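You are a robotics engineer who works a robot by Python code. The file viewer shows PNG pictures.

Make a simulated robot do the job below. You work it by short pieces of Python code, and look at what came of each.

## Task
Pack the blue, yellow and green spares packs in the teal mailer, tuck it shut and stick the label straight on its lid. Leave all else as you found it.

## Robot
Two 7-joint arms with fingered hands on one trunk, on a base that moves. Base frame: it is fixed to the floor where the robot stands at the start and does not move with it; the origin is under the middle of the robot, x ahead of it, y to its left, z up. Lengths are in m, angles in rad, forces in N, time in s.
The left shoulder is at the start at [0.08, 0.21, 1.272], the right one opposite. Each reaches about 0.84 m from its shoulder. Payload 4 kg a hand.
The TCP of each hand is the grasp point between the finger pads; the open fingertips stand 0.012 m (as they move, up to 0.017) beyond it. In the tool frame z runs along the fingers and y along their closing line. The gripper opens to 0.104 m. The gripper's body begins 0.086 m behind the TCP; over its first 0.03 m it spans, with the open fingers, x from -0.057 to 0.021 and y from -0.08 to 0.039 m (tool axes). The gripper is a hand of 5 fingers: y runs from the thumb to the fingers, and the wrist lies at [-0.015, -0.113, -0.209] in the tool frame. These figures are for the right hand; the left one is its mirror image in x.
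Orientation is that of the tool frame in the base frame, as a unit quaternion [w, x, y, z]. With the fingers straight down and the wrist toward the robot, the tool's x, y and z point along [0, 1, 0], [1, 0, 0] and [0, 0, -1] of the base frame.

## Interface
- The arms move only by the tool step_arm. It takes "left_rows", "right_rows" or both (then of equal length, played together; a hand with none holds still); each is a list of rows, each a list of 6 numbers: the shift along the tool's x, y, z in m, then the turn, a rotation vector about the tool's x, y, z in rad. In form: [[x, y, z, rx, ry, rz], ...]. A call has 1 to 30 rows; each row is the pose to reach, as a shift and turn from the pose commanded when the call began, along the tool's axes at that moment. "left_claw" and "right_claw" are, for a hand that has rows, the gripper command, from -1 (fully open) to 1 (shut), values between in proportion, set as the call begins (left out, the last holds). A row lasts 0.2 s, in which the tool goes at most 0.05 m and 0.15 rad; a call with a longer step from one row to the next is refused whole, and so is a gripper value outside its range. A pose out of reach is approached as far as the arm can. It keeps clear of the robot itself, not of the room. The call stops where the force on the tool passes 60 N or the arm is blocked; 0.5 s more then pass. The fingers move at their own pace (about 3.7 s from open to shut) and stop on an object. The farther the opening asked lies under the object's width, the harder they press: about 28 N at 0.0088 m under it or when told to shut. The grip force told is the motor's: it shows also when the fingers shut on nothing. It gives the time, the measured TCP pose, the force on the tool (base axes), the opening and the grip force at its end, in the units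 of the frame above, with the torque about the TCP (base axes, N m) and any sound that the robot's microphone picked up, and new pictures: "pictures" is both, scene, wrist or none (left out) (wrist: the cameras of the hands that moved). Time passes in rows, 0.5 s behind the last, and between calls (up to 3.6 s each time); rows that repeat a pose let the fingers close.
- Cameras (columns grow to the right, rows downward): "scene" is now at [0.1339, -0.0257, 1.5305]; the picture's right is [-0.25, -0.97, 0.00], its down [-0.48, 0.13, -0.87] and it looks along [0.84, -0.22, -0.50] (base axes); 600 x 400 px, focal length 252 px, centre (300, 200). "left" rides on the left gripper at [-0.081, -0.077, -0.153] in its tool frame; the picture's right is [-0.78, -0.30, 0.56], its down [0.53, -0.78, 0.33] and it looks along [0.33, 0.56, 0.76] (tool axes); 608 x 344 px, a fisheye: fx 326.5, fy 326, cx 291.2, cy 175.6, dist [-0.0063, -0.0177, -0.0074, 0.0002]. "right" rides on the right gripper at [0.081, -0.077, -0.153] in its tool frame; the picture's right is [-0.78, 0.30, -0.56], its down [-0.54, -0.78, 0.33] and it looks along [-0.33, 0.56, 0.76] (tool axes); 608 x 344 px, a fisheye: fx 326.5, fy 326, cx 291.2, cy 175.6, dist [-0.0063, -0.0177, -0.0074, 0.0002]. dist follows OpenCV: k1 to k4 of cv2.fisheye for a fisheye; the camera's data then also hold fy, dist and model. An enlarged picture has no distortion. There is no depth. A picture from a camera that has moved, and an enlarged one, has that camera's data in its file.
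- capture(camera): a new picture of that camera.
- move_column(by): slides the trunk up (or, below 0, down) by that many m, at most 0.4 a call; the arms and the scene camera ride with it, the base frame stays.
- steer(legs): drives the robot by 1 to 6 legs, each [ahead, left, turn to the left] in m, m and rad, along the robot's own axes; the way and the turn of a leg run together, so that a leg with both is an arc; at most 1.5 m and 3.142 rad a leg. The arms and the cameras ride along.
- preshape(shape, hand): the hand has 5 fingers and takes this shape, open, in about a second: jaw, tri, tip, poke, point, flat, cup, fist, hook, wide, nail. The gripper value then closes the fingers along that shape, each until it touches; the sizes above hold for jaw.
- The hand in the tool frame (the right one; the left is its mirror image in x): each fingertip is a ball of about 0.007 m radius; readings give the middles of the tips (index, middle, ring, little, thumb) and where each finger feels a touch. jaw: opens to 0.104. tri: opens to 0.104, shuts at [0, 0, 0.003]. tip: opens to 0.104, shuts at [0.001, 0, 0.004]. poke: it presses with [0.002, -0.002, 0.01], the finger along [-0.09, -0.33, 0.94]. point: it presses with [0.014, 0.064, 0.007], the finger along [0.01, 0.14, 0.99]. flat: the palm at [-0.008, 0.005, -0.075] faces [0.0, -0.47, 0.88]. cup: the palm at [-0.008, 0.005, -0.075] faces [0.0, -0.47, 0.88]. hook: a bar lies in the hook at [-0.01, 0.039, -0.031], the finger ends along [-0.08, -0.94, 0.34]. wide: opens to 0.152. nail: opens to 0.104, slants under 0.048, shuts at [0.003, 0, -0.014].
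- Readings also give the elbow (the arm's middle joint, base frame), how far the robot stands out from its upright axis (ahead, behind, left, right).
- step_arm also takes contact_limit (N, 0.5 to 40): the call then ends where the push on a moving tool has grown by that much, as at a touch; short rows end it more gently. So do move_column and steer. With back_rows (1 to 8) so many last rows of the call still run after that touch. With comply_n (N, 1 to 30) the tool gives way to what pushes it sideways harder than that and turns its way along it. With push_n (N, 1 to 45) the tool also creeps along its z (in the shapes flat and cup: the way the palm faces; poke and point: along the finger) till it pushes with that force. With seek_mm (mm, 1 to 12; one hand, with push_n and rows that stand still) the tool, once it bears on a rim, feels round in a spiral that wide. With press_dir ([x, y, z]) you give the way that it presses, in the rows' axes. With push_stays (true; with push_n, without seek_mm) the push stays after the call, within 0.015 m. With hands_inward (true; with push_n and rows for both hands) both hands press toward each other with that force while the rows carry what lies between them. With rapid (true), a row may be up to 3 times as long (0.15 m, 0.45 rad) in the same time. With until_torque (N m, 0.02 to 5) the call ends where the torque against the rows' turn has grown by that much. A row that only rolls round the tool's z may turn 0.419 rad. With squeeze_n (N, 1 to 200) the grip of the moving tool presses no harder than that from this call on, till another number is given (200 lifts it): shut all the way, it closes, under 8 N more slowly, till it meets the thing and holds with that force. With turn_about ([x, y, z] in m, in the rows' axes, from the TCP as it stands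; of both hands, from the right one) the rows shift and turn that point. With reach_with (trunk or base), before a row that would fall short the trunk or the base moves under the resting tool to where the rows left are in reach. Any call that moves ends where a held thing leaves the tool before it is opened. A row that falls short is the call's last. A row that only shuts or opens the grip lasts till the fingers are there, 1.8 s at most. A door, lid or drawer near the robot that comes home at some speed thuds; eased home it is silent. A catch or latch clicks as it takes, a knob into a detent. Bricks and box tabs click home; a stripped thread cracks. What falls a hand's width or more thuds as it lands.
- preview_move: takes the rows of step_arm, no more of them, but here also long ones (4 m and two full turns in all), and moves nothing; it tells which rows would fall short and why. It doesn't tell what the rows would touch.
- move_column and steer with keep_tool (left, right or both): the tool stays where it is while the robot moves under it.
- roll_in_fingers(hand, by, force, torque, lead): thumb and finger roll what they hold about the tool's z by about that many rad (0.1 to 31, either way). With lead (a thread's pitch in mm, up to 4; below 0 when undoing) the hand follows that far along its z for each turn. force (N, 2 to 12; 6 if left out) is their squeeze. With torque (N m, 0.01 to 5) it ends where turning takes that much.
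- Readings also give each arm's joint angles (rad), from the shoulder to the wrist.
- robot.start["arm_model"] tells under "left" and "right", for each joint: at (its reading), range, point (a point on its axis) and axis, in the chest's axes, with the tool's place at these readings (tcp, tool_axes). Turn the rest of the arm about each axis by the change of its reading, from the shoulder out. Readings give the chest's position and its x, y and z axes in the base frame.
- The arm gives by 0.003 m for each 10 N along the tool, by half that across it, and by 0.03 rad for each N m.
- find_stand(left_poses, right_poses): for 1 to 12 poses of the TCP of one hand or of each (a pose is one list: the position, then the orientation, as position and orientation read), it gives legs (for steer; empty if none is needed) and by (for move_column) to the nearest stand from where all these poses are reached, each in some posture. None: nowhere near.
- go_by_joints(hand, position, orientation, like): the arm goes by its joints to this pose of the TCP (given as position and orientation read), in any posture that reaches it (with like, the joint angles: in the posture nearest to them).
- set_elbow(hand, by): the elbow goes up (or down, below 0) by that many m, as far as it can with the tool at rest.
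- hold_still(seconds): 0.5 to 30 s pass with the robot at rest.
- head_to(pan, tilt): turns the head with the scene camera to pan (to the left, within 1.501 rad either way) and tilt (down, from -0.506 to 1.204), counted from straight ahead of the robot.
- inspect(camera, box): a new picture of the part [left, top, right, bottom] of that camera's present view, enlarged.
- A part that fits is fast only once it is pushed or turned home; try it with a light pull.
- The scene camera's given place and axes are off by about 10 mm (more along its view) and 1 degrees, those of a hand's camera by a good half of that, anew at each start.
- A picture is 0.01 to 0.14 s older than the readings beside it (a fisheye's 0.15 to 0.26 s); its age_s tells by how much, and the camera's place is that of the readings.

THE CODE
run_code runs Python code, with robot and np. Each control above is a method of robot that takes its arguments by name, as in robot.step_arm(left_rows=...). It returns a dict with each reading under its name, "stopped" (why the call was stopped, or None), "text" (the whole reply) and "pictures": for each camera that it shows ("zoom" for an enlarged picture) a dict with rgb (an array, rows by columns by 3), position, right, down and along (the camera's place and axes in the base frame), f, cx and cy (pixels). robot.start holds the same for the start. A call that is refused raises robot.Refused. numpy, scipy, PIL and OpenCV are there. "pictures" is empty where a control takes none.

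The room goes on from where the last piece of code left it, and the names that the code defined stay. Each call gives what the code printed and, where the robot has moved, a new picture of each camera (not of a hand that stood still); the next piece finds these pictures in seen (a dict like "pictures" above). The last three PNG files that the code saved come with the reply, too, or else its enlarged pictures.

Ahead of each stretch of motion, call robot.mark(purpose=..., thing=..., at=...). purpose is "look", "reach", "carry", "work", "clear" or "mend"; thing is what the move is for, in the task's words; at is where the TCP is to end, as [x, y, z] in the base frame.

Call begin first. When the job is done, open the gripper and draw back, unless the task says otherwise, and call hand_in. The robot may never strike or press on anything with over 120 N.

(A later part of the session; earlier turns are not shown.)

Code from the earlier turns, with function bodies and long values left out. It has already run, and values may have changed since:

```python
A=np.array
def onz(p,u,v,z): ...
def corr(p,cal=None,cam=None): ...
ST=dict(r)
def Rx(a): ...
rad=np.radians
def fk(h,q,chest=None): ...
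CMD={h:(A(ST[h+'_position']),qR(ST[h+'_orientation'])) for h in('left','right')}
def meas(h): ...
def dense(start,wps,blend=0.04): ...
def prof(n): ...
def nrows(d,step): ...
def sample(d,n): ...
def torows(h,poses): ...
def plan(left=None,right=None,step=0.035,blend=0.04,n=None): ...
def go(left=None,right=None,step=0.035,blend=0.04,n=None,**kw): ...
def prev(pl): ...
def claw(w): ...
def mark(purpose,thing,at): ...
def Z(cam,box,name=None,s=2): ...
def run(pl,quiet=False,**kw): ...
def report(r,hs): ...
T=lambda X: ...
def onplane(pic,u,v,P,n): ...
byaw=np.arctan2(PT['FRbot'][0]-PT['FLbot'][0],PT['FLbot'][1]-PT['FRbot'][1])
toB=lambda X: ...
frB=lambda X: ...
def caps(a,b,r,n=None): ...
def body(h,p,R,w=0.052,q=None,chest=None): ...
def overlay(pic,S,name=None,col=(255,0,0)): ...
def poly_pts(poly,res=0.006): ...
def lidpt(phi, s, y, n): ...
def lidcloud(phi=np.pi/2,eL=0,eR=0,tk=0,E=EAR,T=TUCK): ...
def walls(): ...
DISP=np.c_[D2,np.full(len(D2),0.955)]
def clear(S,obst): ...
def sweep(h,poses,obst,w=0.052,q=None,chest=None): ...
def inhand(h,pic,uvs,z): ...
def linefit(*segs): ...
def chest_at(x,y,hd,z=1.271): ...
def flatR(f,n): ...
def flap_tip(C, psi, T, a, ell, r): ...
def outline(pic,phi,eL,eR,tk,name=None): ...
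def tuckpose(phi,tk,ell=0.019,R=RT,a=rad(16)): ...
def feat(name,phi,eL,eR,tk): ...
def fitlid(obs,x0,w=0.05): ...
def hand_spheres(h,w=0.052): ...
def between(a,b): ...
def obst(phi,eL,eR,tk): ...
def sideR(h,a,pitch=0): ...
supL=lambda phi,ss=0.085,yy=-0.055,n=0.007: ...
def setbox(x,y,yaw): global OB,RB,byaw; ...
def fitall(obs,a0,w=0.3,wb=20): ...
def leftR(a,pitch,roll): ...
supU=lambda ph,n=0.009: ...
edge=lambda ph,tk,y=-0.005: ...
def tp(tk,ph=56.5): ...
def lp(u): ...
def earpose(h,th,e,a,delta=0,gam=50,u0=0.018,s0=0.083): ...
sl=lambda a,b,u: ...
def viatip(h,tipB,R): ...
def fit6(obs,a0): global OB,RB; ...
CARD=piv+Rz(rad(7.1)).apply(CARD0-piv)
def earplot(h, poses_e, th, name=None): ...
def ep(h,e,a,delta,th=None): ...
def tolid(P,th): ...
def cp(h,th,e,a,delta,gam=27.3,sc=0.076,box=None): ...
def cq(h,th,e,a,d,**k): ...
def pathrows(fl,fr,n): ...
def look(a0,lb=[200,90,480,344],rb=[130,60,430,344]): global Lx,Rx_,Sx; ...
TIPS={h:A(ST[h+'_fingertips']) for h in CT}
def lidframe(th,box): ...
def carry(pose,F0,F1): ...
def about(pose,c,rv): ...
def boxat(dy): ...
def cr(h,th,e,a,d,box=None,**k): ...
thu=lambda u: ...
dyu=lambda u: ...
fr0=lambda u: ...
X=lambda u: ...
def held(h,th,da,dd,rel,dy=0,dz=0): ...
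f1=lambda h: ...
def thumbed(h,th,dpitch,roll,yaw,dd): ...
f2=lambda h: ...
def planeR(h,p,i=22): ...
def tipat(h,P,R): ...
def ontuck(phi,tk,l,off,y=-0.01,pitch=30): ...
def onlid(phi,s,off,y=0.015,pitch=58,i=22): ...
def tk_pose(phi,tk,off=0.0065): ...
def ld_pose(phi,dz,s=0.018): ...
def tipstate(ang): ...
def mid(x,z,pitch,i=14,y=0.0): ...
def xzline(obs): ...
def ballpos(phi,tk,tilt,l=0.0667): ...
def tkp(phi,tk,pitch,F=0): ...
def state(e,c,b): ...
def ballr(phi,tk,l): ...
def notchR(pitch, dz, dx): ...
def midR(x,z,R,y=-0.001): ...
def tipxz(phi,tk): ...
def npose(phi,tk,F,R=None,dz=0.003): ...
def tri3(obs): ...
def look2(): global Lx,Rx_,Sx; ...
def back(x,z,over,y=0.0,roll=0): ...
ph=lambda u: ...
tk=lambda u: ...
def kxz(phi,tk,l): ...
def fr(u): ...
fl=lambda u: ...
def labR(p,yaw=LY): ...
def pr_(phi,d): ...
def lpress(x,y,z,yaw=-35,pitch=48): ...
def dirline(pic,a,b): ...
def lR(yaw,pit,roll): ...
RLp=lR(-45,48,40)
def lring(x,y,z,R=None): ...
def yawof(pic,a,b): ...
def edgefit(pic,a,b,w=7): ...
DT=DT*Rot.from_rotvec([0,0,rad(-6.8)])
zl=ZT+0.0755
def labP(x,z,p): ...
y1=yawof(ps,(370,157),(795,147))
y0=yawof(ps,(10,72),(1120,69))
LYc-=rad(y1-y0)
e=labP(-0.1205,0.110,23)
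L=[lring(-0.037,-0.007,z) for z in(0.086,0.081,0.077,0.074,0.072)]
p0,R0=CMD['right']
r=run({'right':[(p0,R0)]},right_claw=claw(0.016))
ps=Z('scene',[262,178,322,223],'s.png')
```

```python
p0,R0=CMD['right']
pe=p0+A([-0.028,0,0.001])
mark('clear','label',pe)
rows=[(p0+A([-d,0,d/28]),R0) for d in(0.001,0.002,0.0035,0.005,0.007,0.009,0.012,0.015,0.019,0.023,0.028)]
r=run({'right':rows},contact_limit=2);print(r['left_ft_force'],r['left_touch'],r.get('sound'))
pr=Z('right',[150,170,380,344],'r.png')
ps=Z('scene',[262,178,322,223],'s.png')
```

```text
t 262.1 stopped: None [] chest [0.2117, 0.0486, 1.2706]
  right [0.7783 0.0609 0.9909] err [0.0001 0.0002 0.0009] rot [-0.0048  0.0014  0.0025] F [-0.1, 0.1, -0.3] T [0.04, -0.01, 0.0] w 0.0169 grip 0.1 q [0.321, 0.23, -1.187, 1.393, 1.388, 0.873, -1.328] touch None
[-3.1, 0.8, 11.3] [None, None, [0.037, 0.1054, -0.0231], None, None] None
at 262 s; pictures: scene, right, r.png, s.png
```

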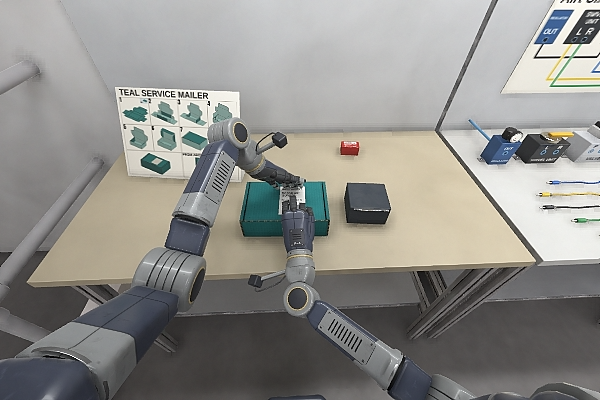

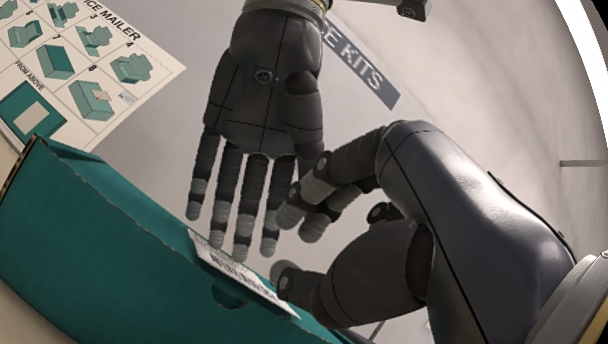

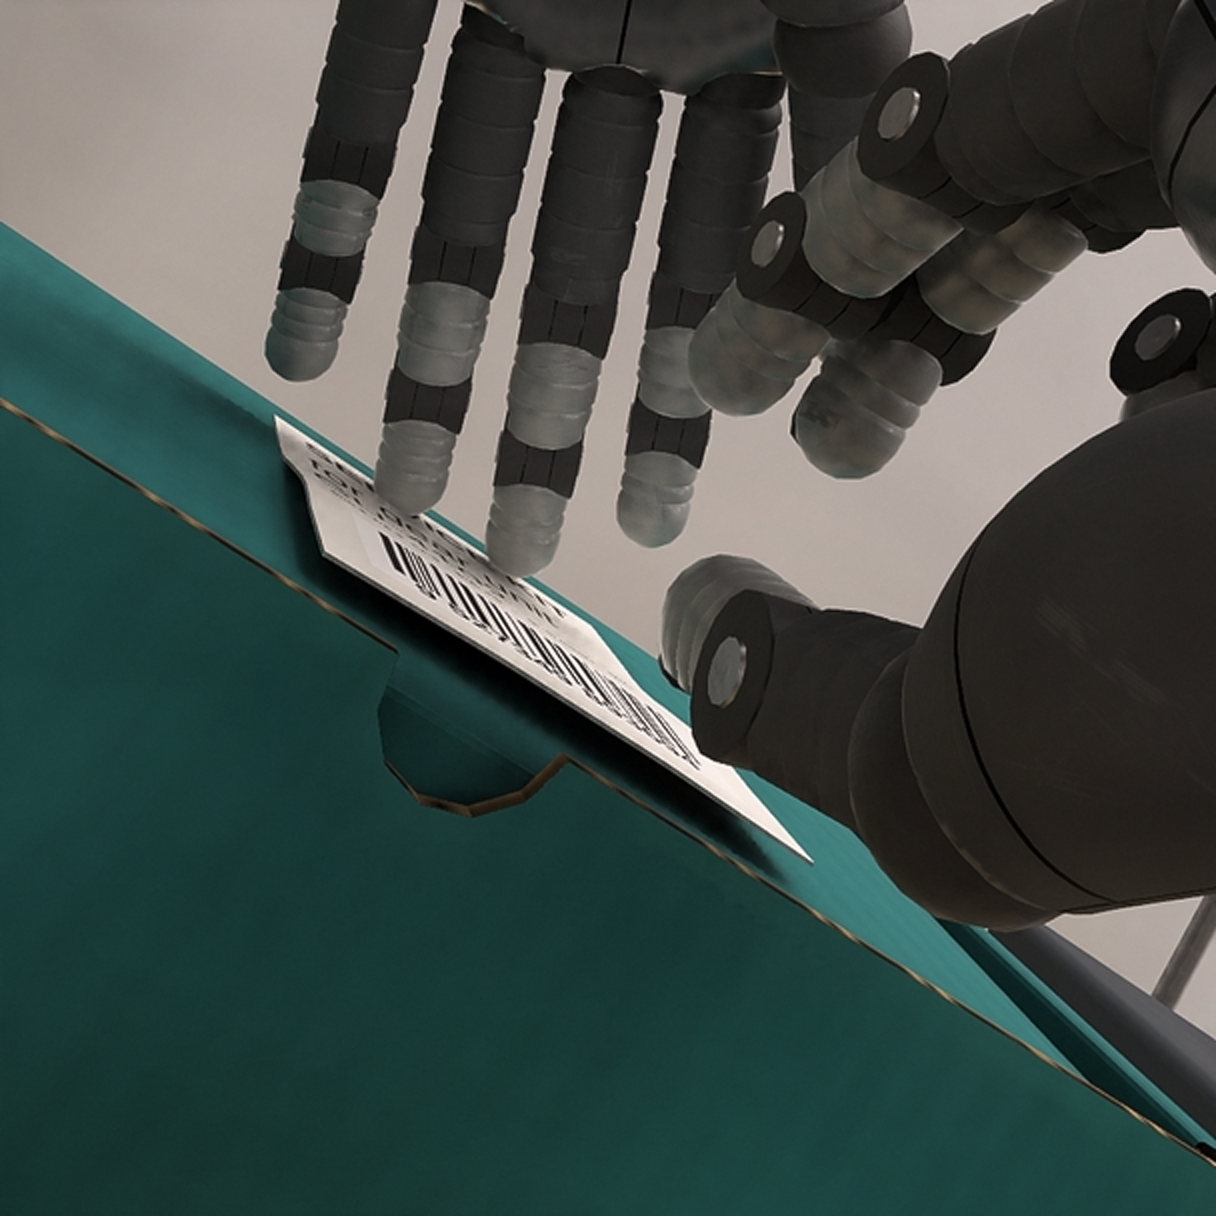

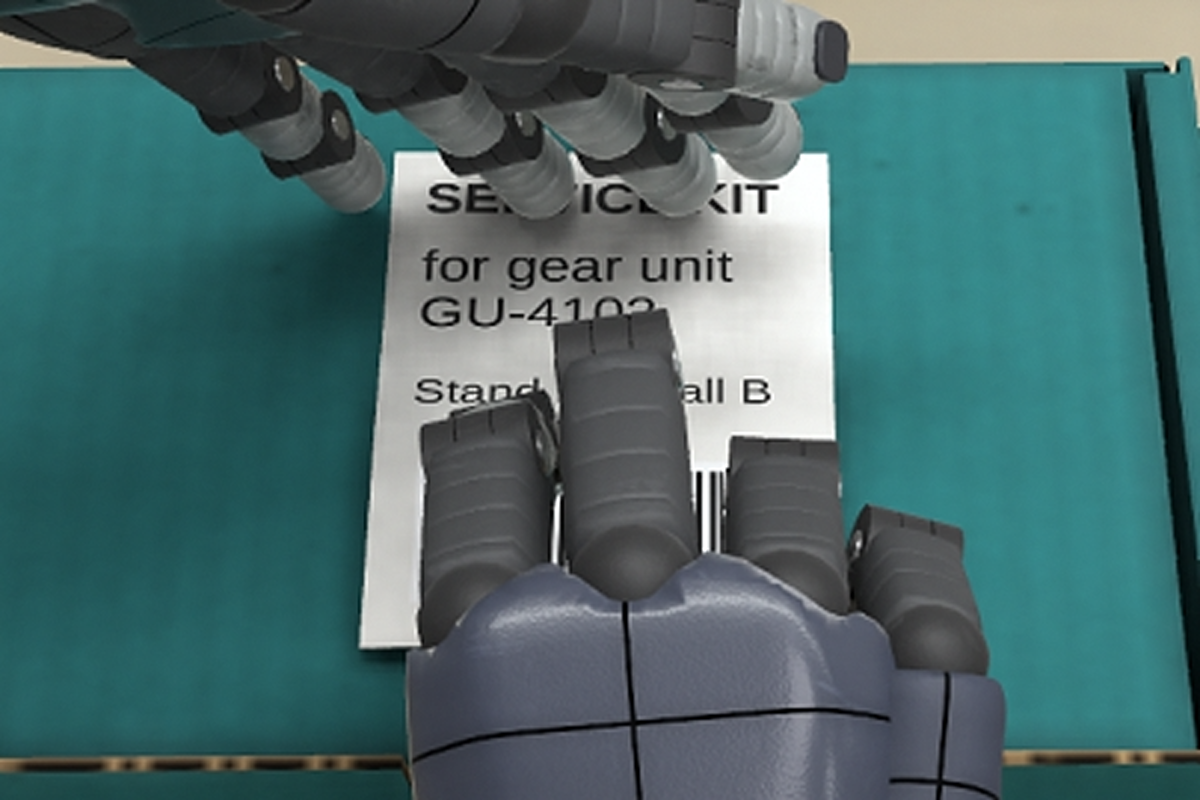

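```python
pL,RL=meas('left')
for t in ST['left_fingertips']:print(toB(pL+RL.apply(t)))
p0,R0=CMD['right']
zs=lambda x:0.072+(x+0.037)*0.058
Rr=plan(right=[(A([0.655,0.045,0.998]),R0)],n=6)['right']
L=[lring(x,-0.007,zs(x)) for x in(-0.037,-0.038,-0.042,-0.048,-0.055,-0.060)]
mark('work','label',L[-1][0])
r=run({'left':L,'right':Rr});print(r.get('sound'))
pr=Z('right',[150,170,330,320],'r.png')
ps=Z('scene',[262,178,322,223],'s.png')
```

```text
[-0.0455 -0.0479  0.1021]
[-0.0357 -0.0335  0.0838]
[-0.0335 -0.0082  0.0818]
[-0.0424  0.022   0.0897]
[-0.0738 -0.0511  0.1473]
t 263.8 stopped: None [] chest [0.2129, 0.048, 1.2713]
  left [0.7709 0.078  0.9898] err [0.0029 0.0005 0.0046] rot [-0.0053 -0.0399  0.0022] F [4.2, 0.3, 10.1] T [0.01, -1.19, 0.08] w 0.0961 grip 0.1 q [-0.044, 0.939, -0.251, 1.007, 0.649, -1.676, 0.141] touch [None, None, [0.038, 0.106, -0.0262], None, None]
  right [0.6604 0.0467 0.9991] err [0.0008 0.0011 0.0014] rot [-0.0036 -0.0007 -0.0017] F [0.5, 0.5, 0.9] T [-0.02, 0.01, 0.04] w 0.0169 grip 0.0 q [0.283, -0.387, -0.848, 1.695, 0.67, 0.66, -1.079] touch None
None
at 264 s; pictures: scene, right, left, r.png, s.png
```

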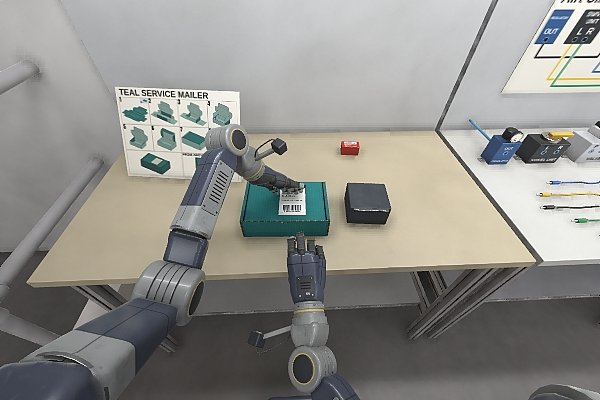

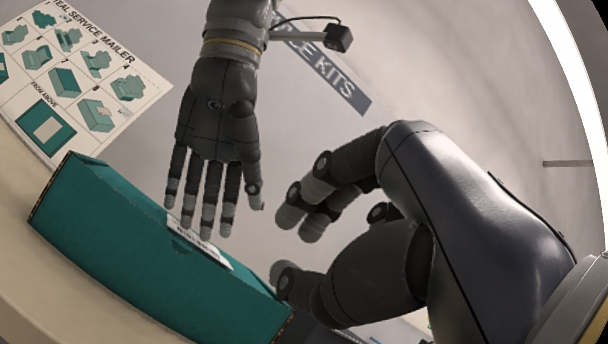

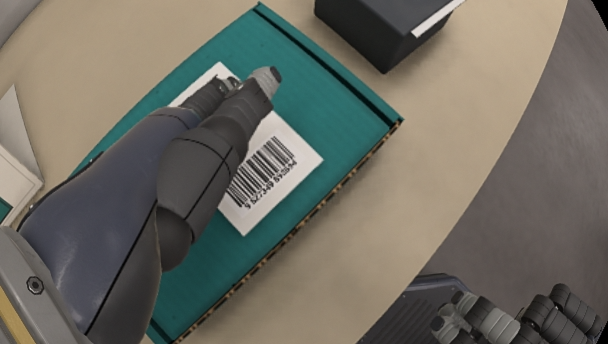

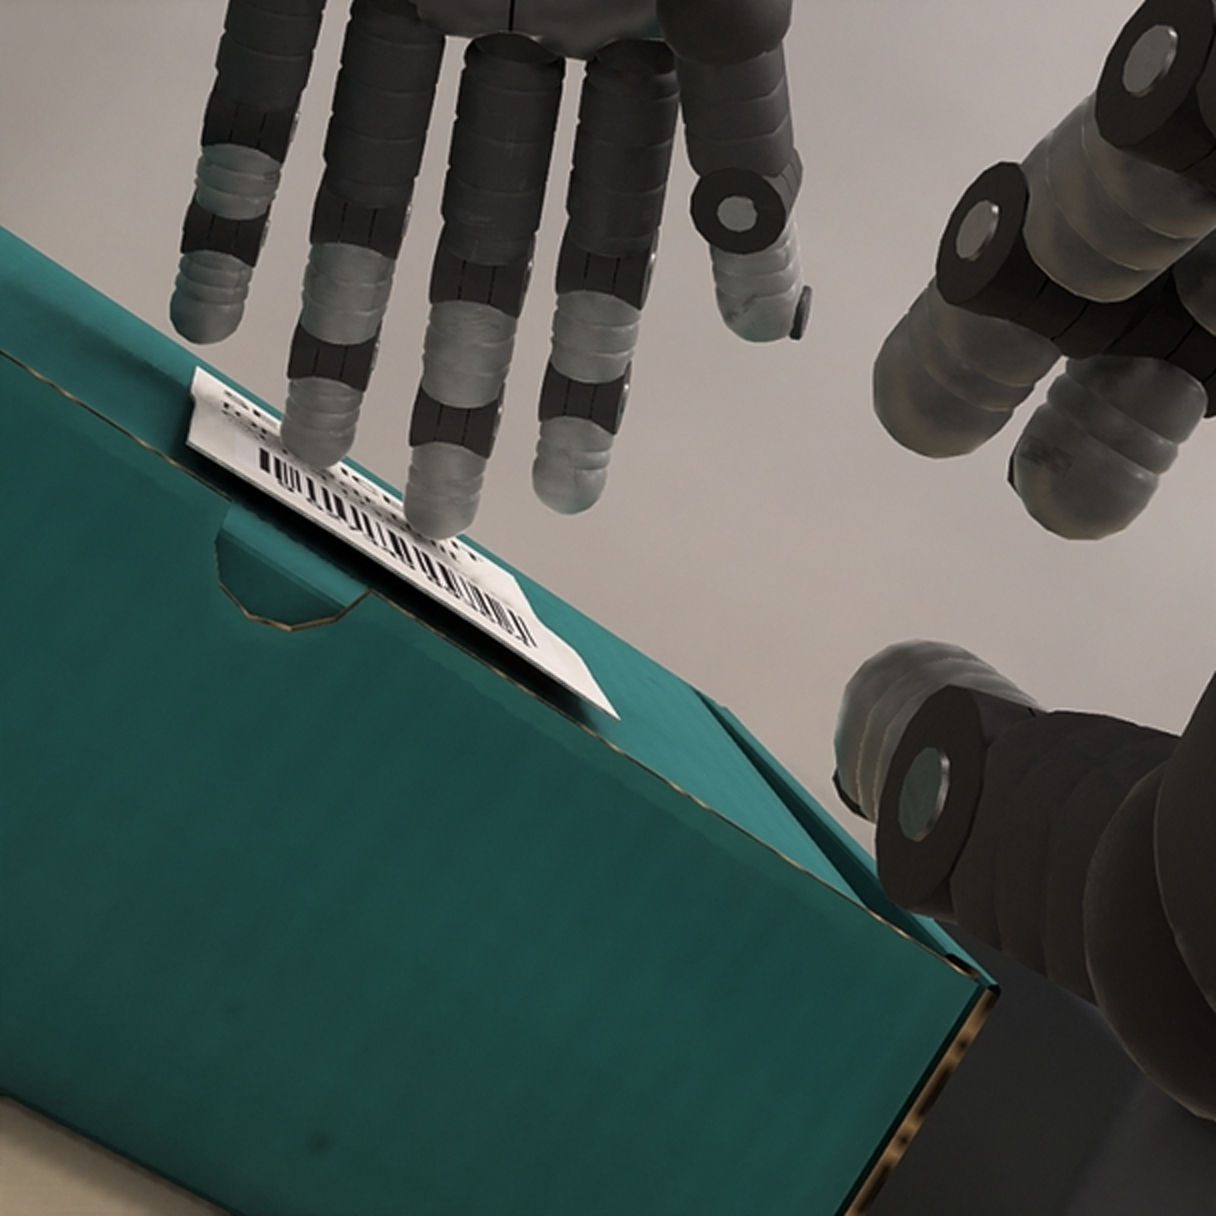

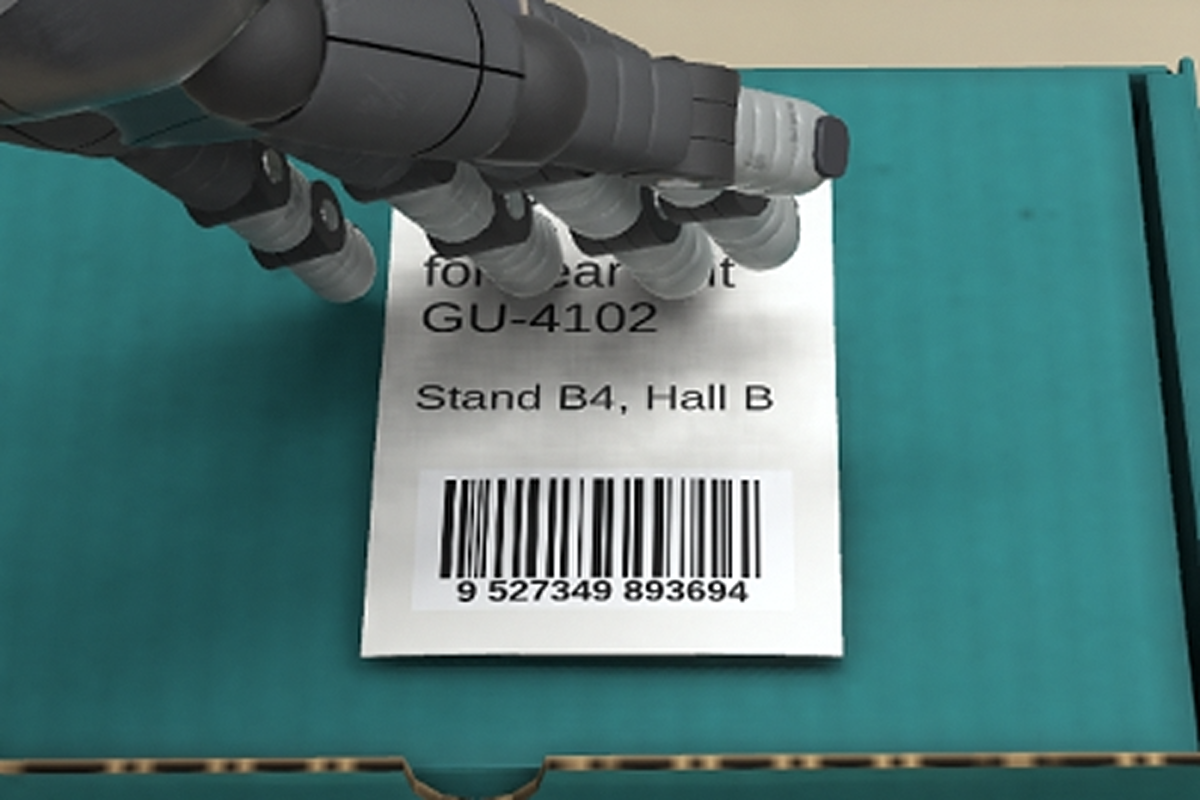

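```python
xs=np.linspace(-0.064,-0.130,13)
L=[lring(x,-0.007,zs(x)+min(1,(i+1)/4)*0.001,Rx(rad(min(1,(i+1)/4)*3))*RLp) for i,x in enumerate(xs)]
sweep('left',L,dict(card=CARD,disp=DISP),'flat',A(ST['left_joint angles']))
print(between(body('left',*L[-1],'flat'),body('right',*CMD['right'],0.017)))
mark('work','label',L[-1][0])
r=run({'left':L});print(r.get('sound'))
pr=Z('right',[150,190,270,290],'r.png')
ps=Z('scene',[230,150,340,245],'s.png')
pl_=Z('left',[110,0,350,214],'l.png')
```

```text
left ik err 0.0 q [-0.0346  0.7606 -0.2898  1.3182  0.6069 -1.8222  0.2673] {'card': (0.2149, 0), 'disp': (0.1348, 7), 'table': (0.0601, 12), 'wall': (0.4715, 0)}
0.0554
t 266.9 stopped: None [] chest [0.2135, 0.0491, 1.2706]
  left [0.701  0.0752 0.9881] err [ 0.003  -0.0006  0.0059] rot [-0.0079 -0.0533  0.0047] F [5.2, -0.5, 12.1] T [-0.02, -1.42, 0.0] w 0.0961 grip 0.0 q [-0.016, 0.747, -0.316, 1.381, 0.609, -1.805, 0.281] touch [None, [0.0124, 0.1093, -0.015], [0.0369, 0.1047, -0.0236], None, None]
None
at 267 s; pictures: scene, left, r.png, s.png, l.png
```

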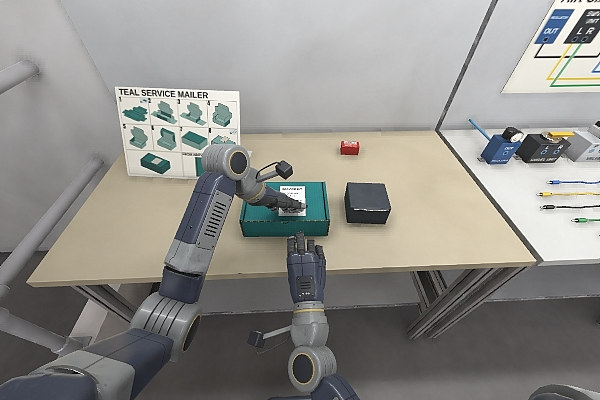

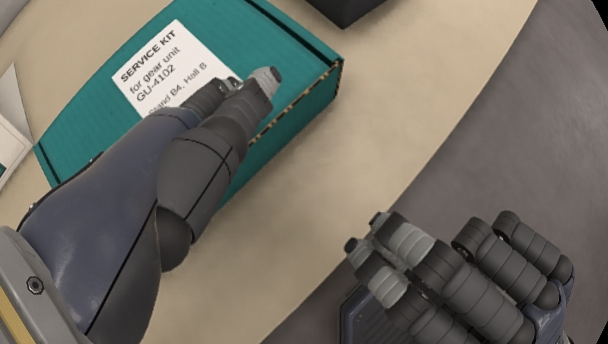

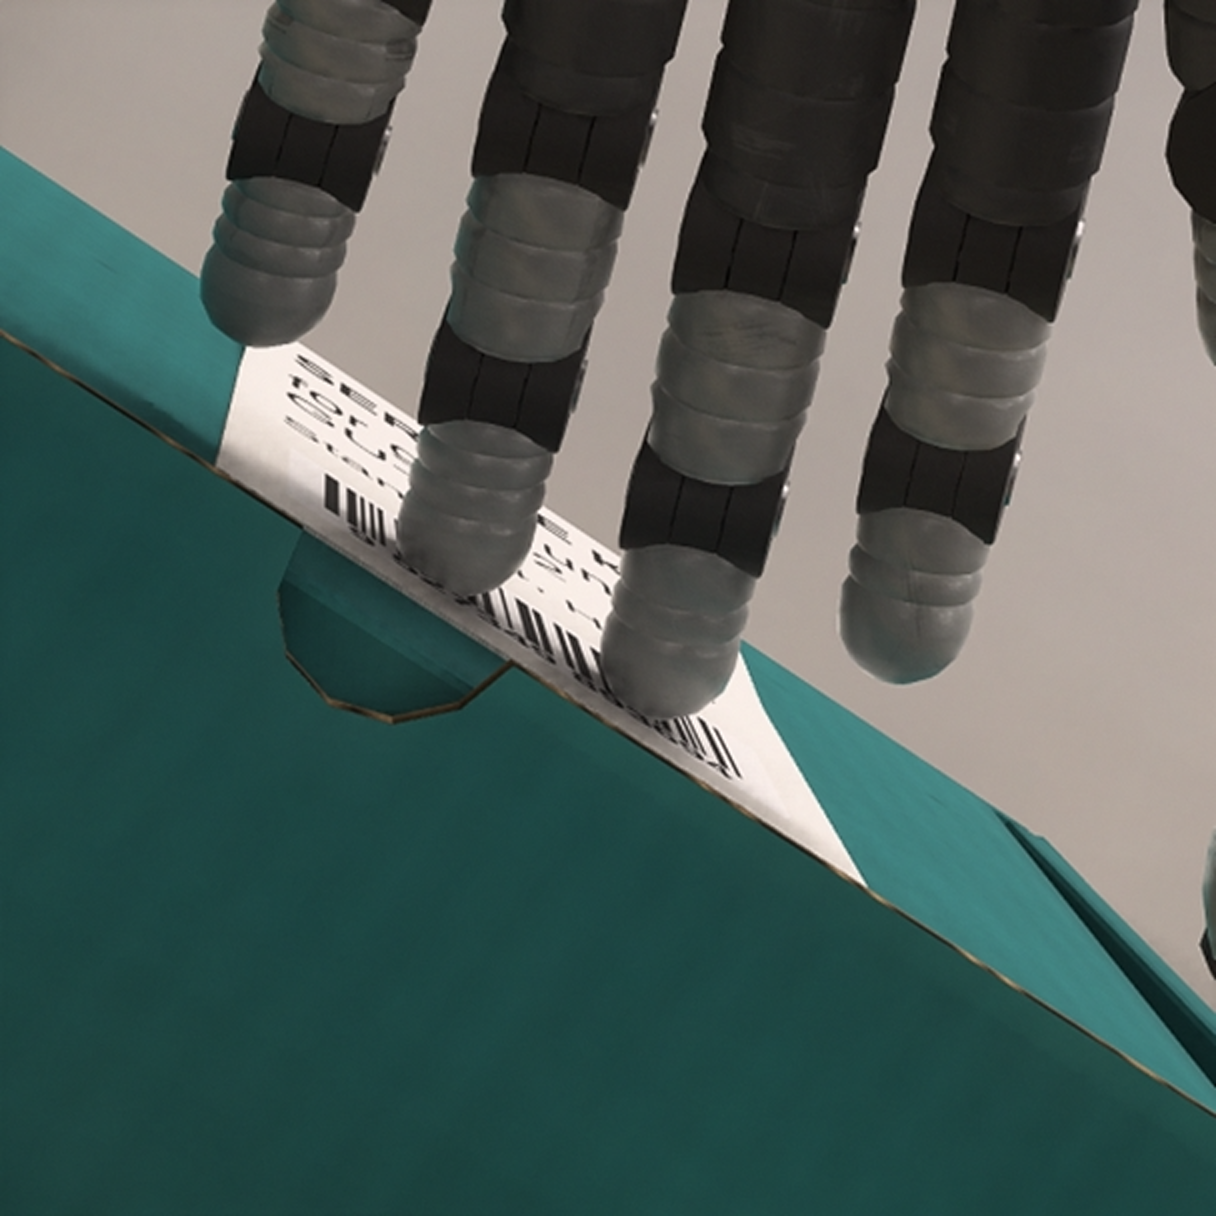

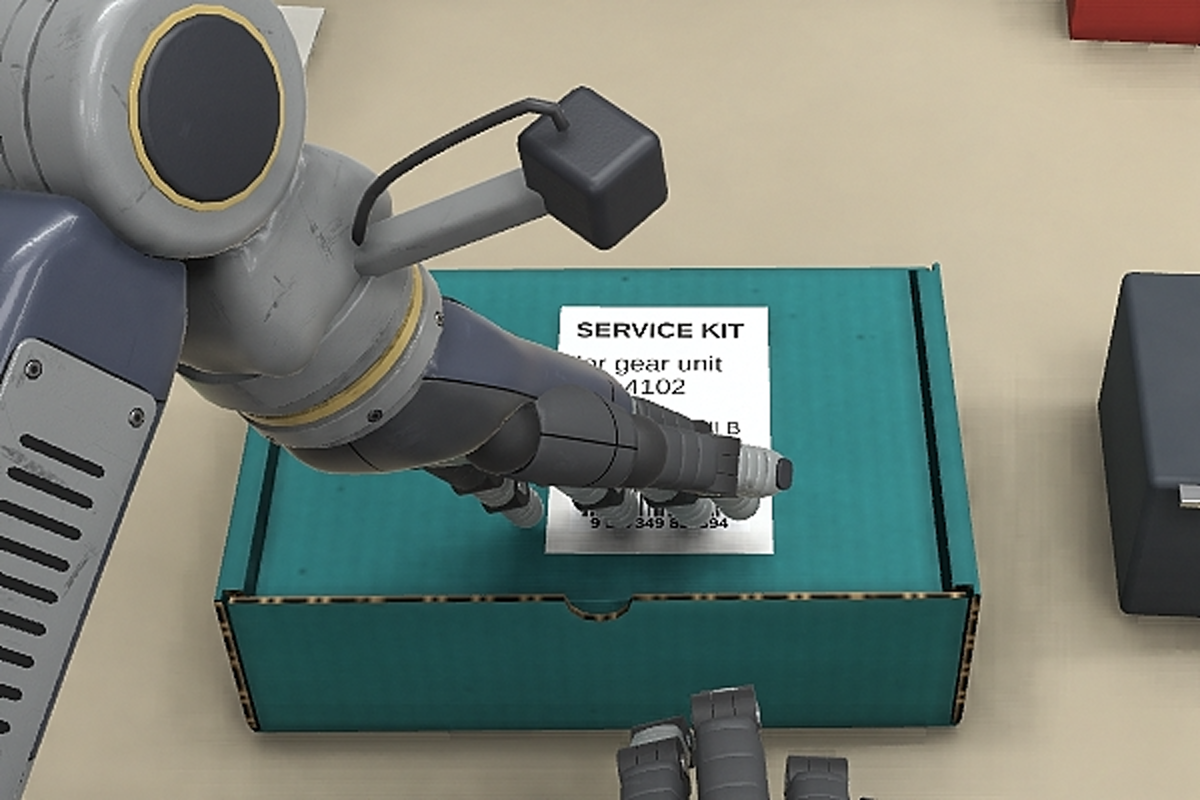

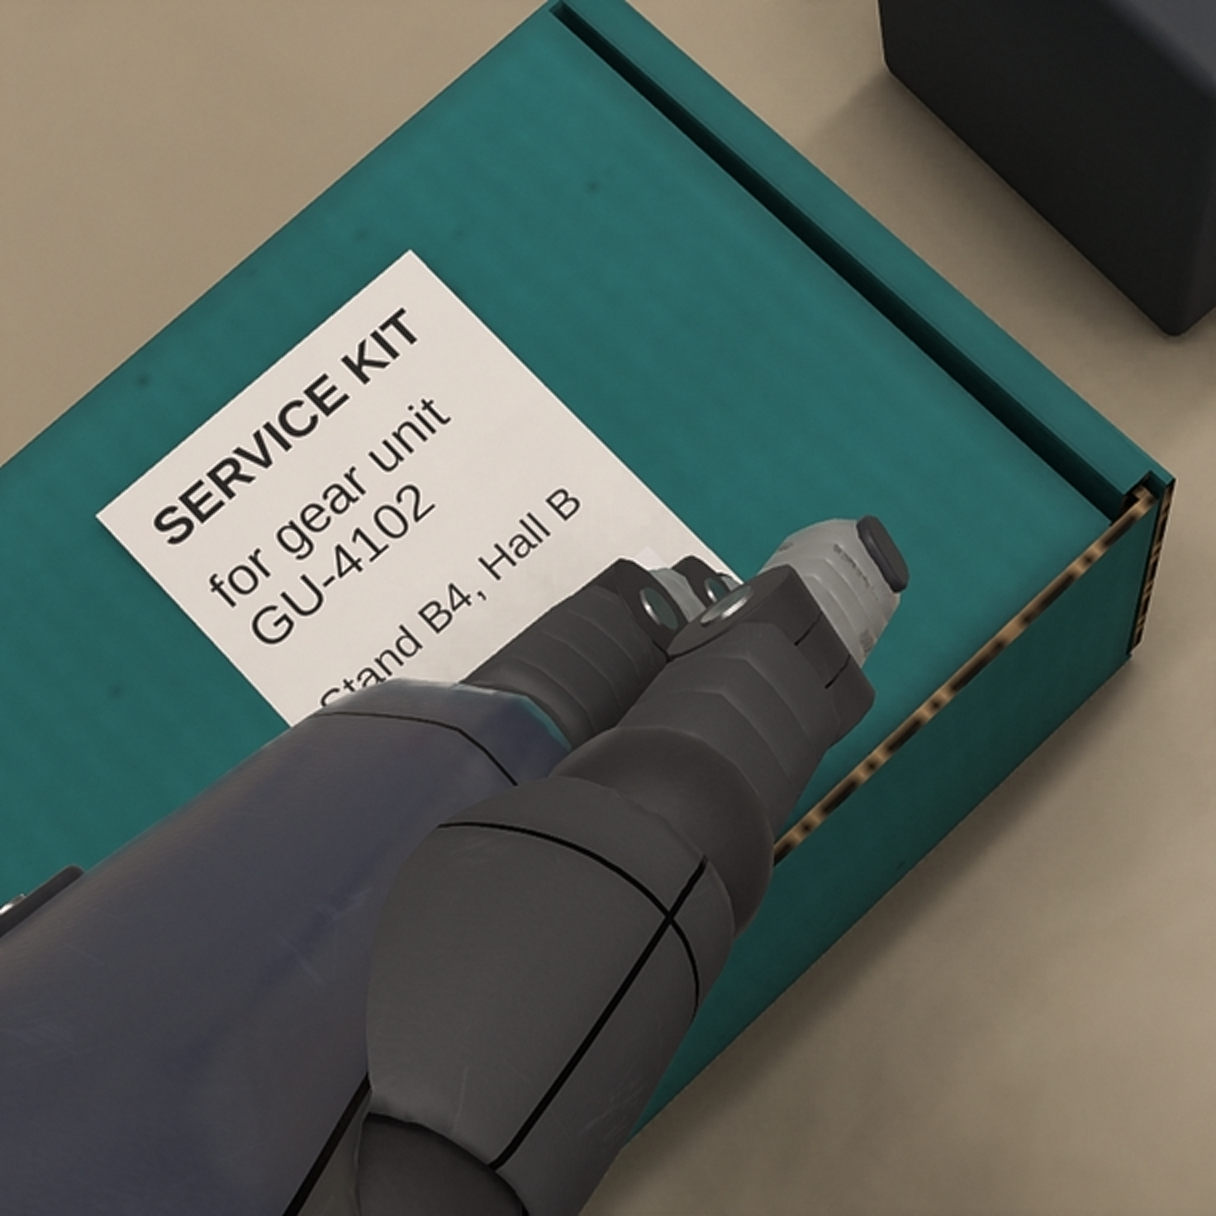

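```python
print({k:robot.start[k] for k in robot.start if 'position' in k or 'orientation' in k or 'joint angles' in k})
Rw=Rx(rad(3))*RLp
z2=lambda x:0.075+(x+0.037)*0.035
W=[lring(x,y,z2(x),Rw) for x,y in[(-0.134,-0.011),(-0.132,-0.024),(-0.029,-0.023),(-0.030,0.011),(-0.133,0.009)]]
plW=plan(left=W,step=0.014,blend=0.008);print(len(plW['left']))
print(A([toB(p+R.apply(TIPS['left'][2])) for p,R in plW['left']]))
q=sweep('left',plW['left'],dict(card=CARD,disp=DISP),'flat',A(ST['left_joint angles']))
prev(plW)
old=CMD['left'];CMD['left']=W[-1]
Lrest=(A([0.54,0.40,1.02]),lR(-10,25,25))
Wout=[lring(-0.140,0.02,0.125,Rw),Lrest]
plO=plan(left=Wout);CMD['left']=old
q=sweep('left',plO['left'],dict(card=CARD,disp=DISP),'flat',q);print(len(plO['left']))
print([between(body('left',p,R,'flat'),body('right',*CMD['right'],0.017)) for p,R in plO['left']])
print(fk('left',q)[2])
```

```text
{'left_position': [0.4783, 0.2744, 1.0682], 'left_orientation': [-0.001, 0.708, 0.707, 0.0], 'left_joint angles': [0.328, 0.604, -0.063, 1.986, 0.209, -1.951, -0.122], 'right_position': [0.4578, -0.1837, 1.0673], 'right_orientation': [-0.001, 0.707, 0.707, -0.001], 'right_joint angles': [0.129, 0.548, -0.197, 2.107, 0.063, -1.998, 0.12], 'chest position': [0.0043, -0.0003, 1.2722]}
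21
[[-0.132  -0.009   0.0696]
 [-0.1329 -0.0182  0.0716]
 [-0.1222 -0.0239  0.072 ]
 [-0.1086 -0.0238  0.0725]
 [-0.095  -0.0236  0.073 ]
 [-0.0814 -0.0235  0.0734]
 [-0.0679 -0.0234  0.0739]
 [-0.0543 -0.0232  0.0744]
 [-0.0407 -0.0231  0.0749]
 [-0.0295 -0.018   0.0753]
 [-0.0295 -0.0044  0.0753]
 [-0.0317  0.0087  0.0752]
 [-0.0447  0.0107  0.0747]
 [-0.0583  0.0105  0.0743]
 [-0.0719  0.0102  0.0738]
 [-0.0855  0.0099  0.0733]
 [-0.099   0.0097  0.0728]
 [-0.1126  0.0094  0.0724]
 [-0.1239  0.0092  0.072 ]
 [-0.1307  0.009   0.0717]
 [-0.133   0.009   0.0716]]
left ik err 0.0002 q [ 0.0135  0.7548 -0.3099  1.3514  0.6307 -1.8493  0.2602] {'card': (0.185, 11), 'disp': (0.1187, 3), 'table': (0.0621, 0), 'wall': (0.437, 9)}
every row is in reach
left fingertips at the last pose, as now bent (base frame): [[0.783, 0.051, 0.969], [0.794, 0.066, 0.952], [0.795, 0.091, 0.951], [0.786, 0.121, 0.961], [0.757, 0.045, 1.015]]
left ik err 0.0002 q [ 1.2676  0.317  -0.2998  2.0552  0.9547 -1.9971 -0.2693] {'card': (0.2626, 0), 'disp': (0.1569, 0), 'table': (0.0722, 0), 'wall': (0.5415, 0)}
14
[0.0605, 0.0712, 0.0779, 0.0809, 0.0947, 0.1163, 0.1414, 0.1697, 0.2002, 0.2182, 0.2346, 0.2509, 0.2616, 0.2653]
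[[0.2843 0.2609 1.3408]
 [0.2844 0.261  1.2708]
 [0.2921 0.288  1.1853]
 [0.2994 0.3352 0.9798]
 [0.3341 0.3765 1.0617]
 [0.4217 0.4913 1.2059]
 [0.465  0.4708 1.1548]]
at 267 s; pictures: scene
```

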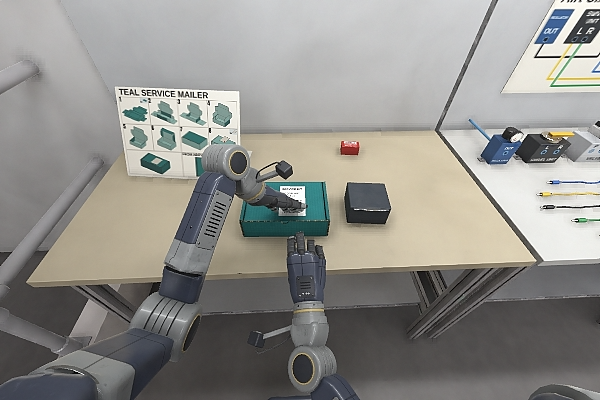

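```python
mark('work','label',W[-1][0])
r=run(plW);print(r.get('sound'))
if not r['stopped']:
    Lrest=(A([0.62,0.37,1.02]),lR(0,0,25))
    plO=plan(left=[lring(-0.140,0.02,0.125,Rw),Lrest])
    q=sweep('left',plO['left'],dict(card=CARD,disp=DISP),'flat',A(ST['left_joint angles']));print(fk('left',q)[2])
    if abs(q[5])<1.9:
        mark('clear','label',Lrest[0])
        r=run(plO)
pr=Z('right',[20,130,320,344],'r.png')
pr2=Z('right',[150,190,270,290],'r2.png')
ps=Z('scene',[230,150,340,245],'s.png')
```

```text
t 271.6 stopped: None [] chest [0.2133, 0.0485, 1.2707]
  left [0.6969 0.0921 0.9902] err [0.0018 0.0003 0.0039] rot [-0.0044 -0.0329  0.0049] F [1.9, -0.8, 7.4] T [-0.1, -0.85, 0.04] w 0.0961 grip 0.1 q [0.023, 0.738, -0.314, 1.396, 0.625, -1.84, 0.264] touch [None, [0.0131, 0.1124, -0.0165], [0.0337, 0.1018, -0.0221], None, None]
None
left ik err 0.0001 q [ 0.7338 -0.0285  0.1521  2.0965  1.0032 -1.3903 -0.4515] {'card': (0.2626, 0), 'disp': (0.1569, 0), 'table': (0.0721, 0), 'wall': (0.5415, 0)}
[[0.2841 0.2604 1.3409]
 [0.2842 0.2604 1.2709]
 [0.2824 0.2586 1.1809]
 [0.2661 0.2386 0.9715]
 [0.3119 0.2977 1.035 ]
 [0.4215 0.4395 1.1325]
 [0.485  0.4269 1.1058]]
t 275.8 stopped: None [] chest [0.2128, 0.049, 1.2707]
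  left [0.6189 0.3698 1.0198] err [-0.0011 -0.0002 -0.0002] rot [ 0.0009 -0.0003  0.0054] F [-0.2, 0.2, 0.8] T [0.01, 0.01, -0.01] w 0.0961 grip 0.1 q [0.709, -0.042, 0.183, 2.108, 1.009, -1.386, -0.452] touch None
at 276 s; pictures: scene, left, r.png, r2.png, s.png
```

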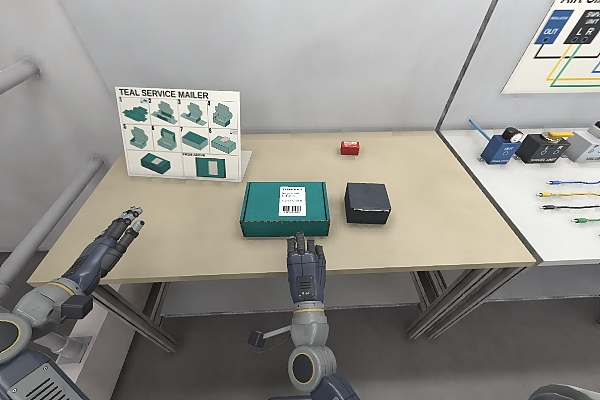

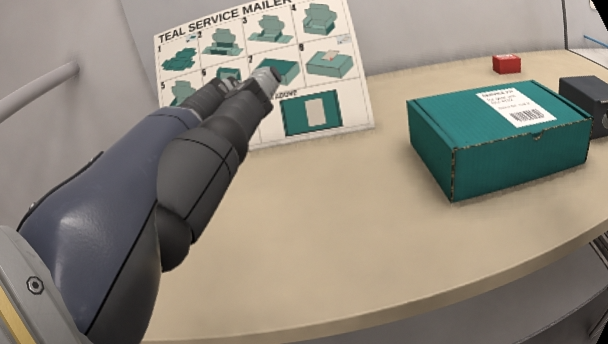

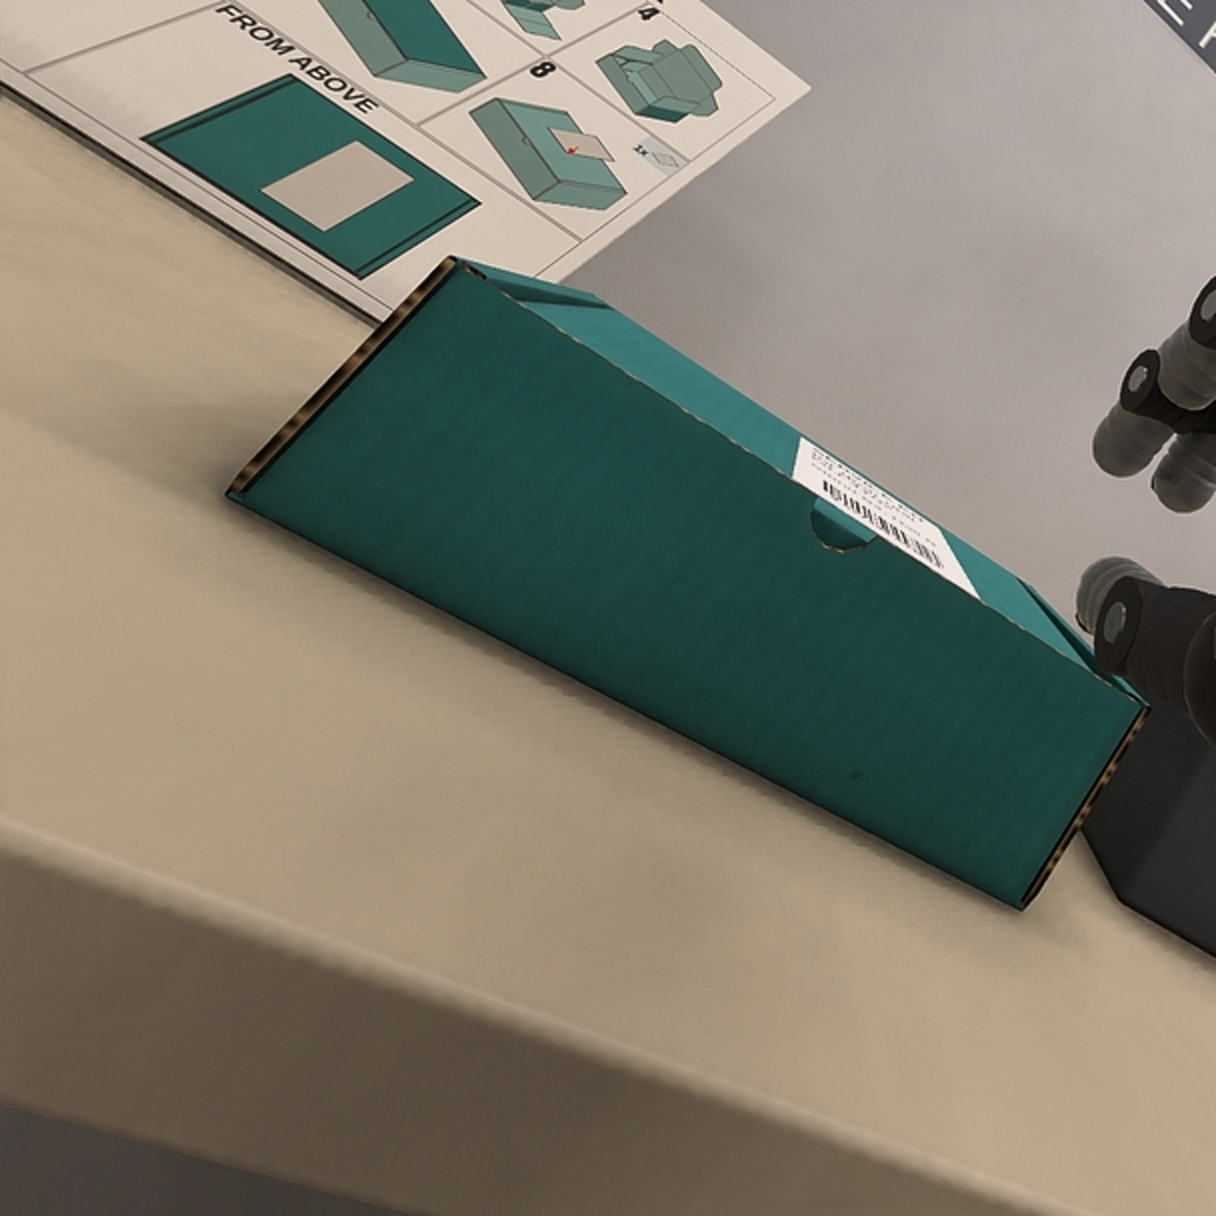

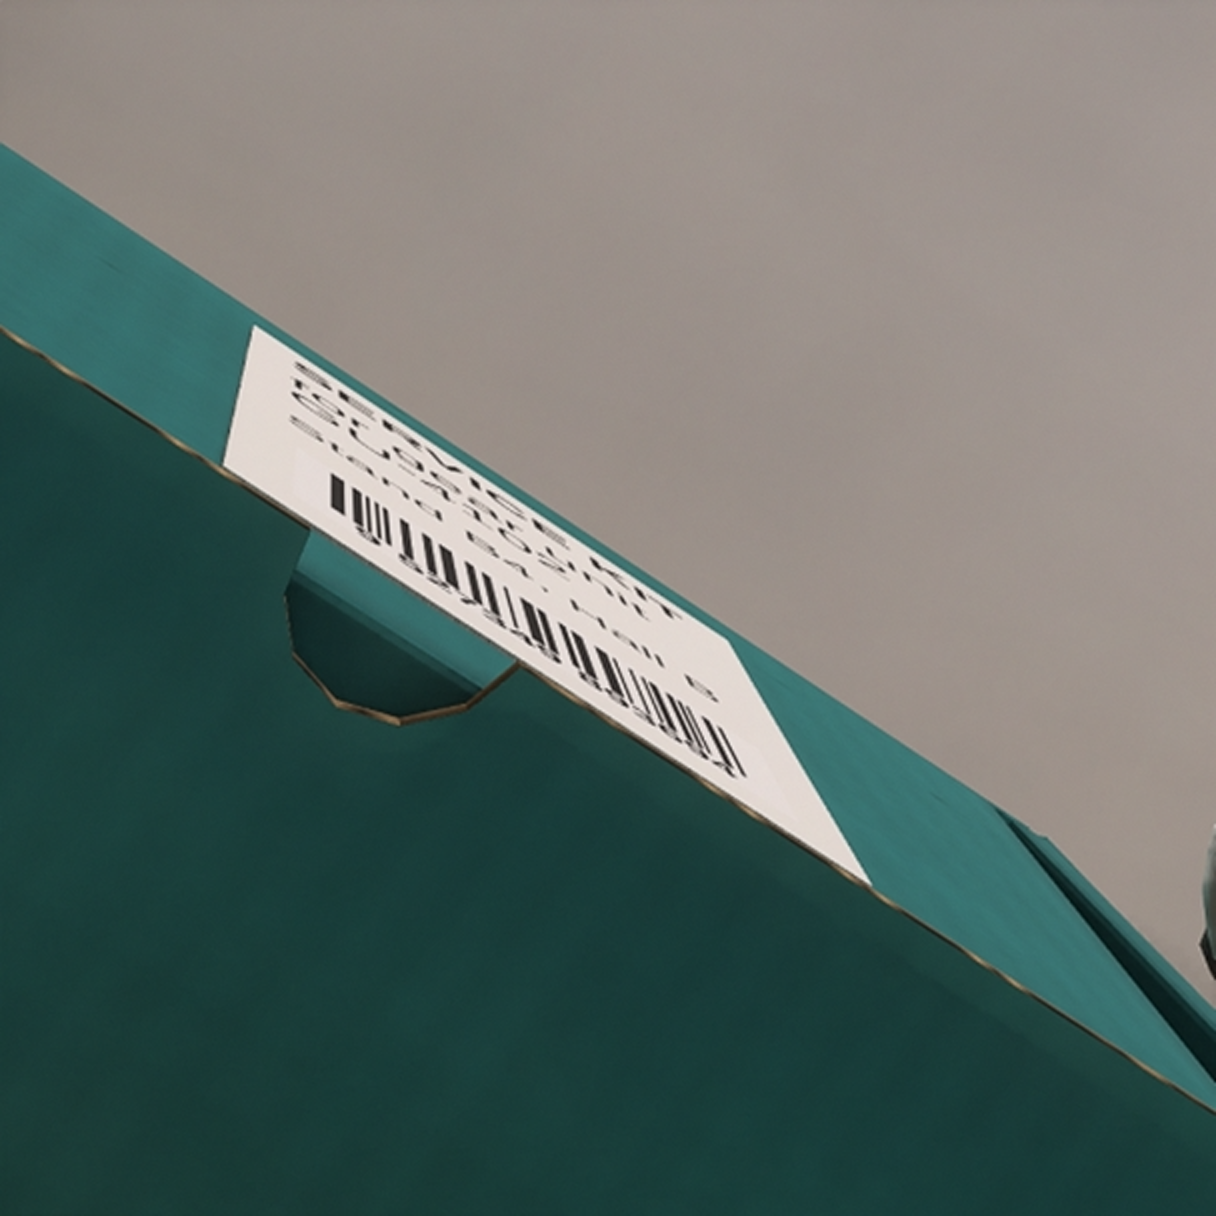

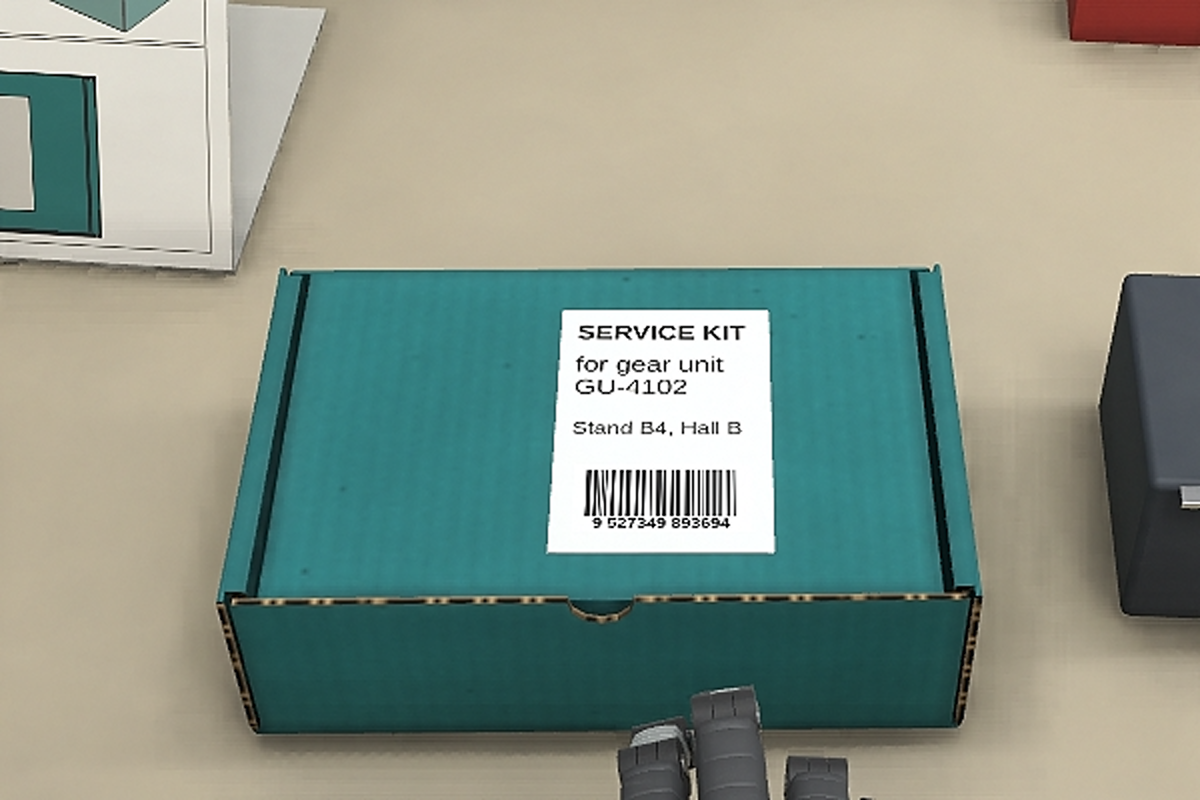

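```python
ps=Z('scene',[262,178,322,223],'s.png')
pc=Z('scene',[105,80,260,190],'c.png')
pl_=Z('left',[290,0,440,150],'l.png')
```

```text
at 276 s; pictures: s.png, c.png, l.png
```

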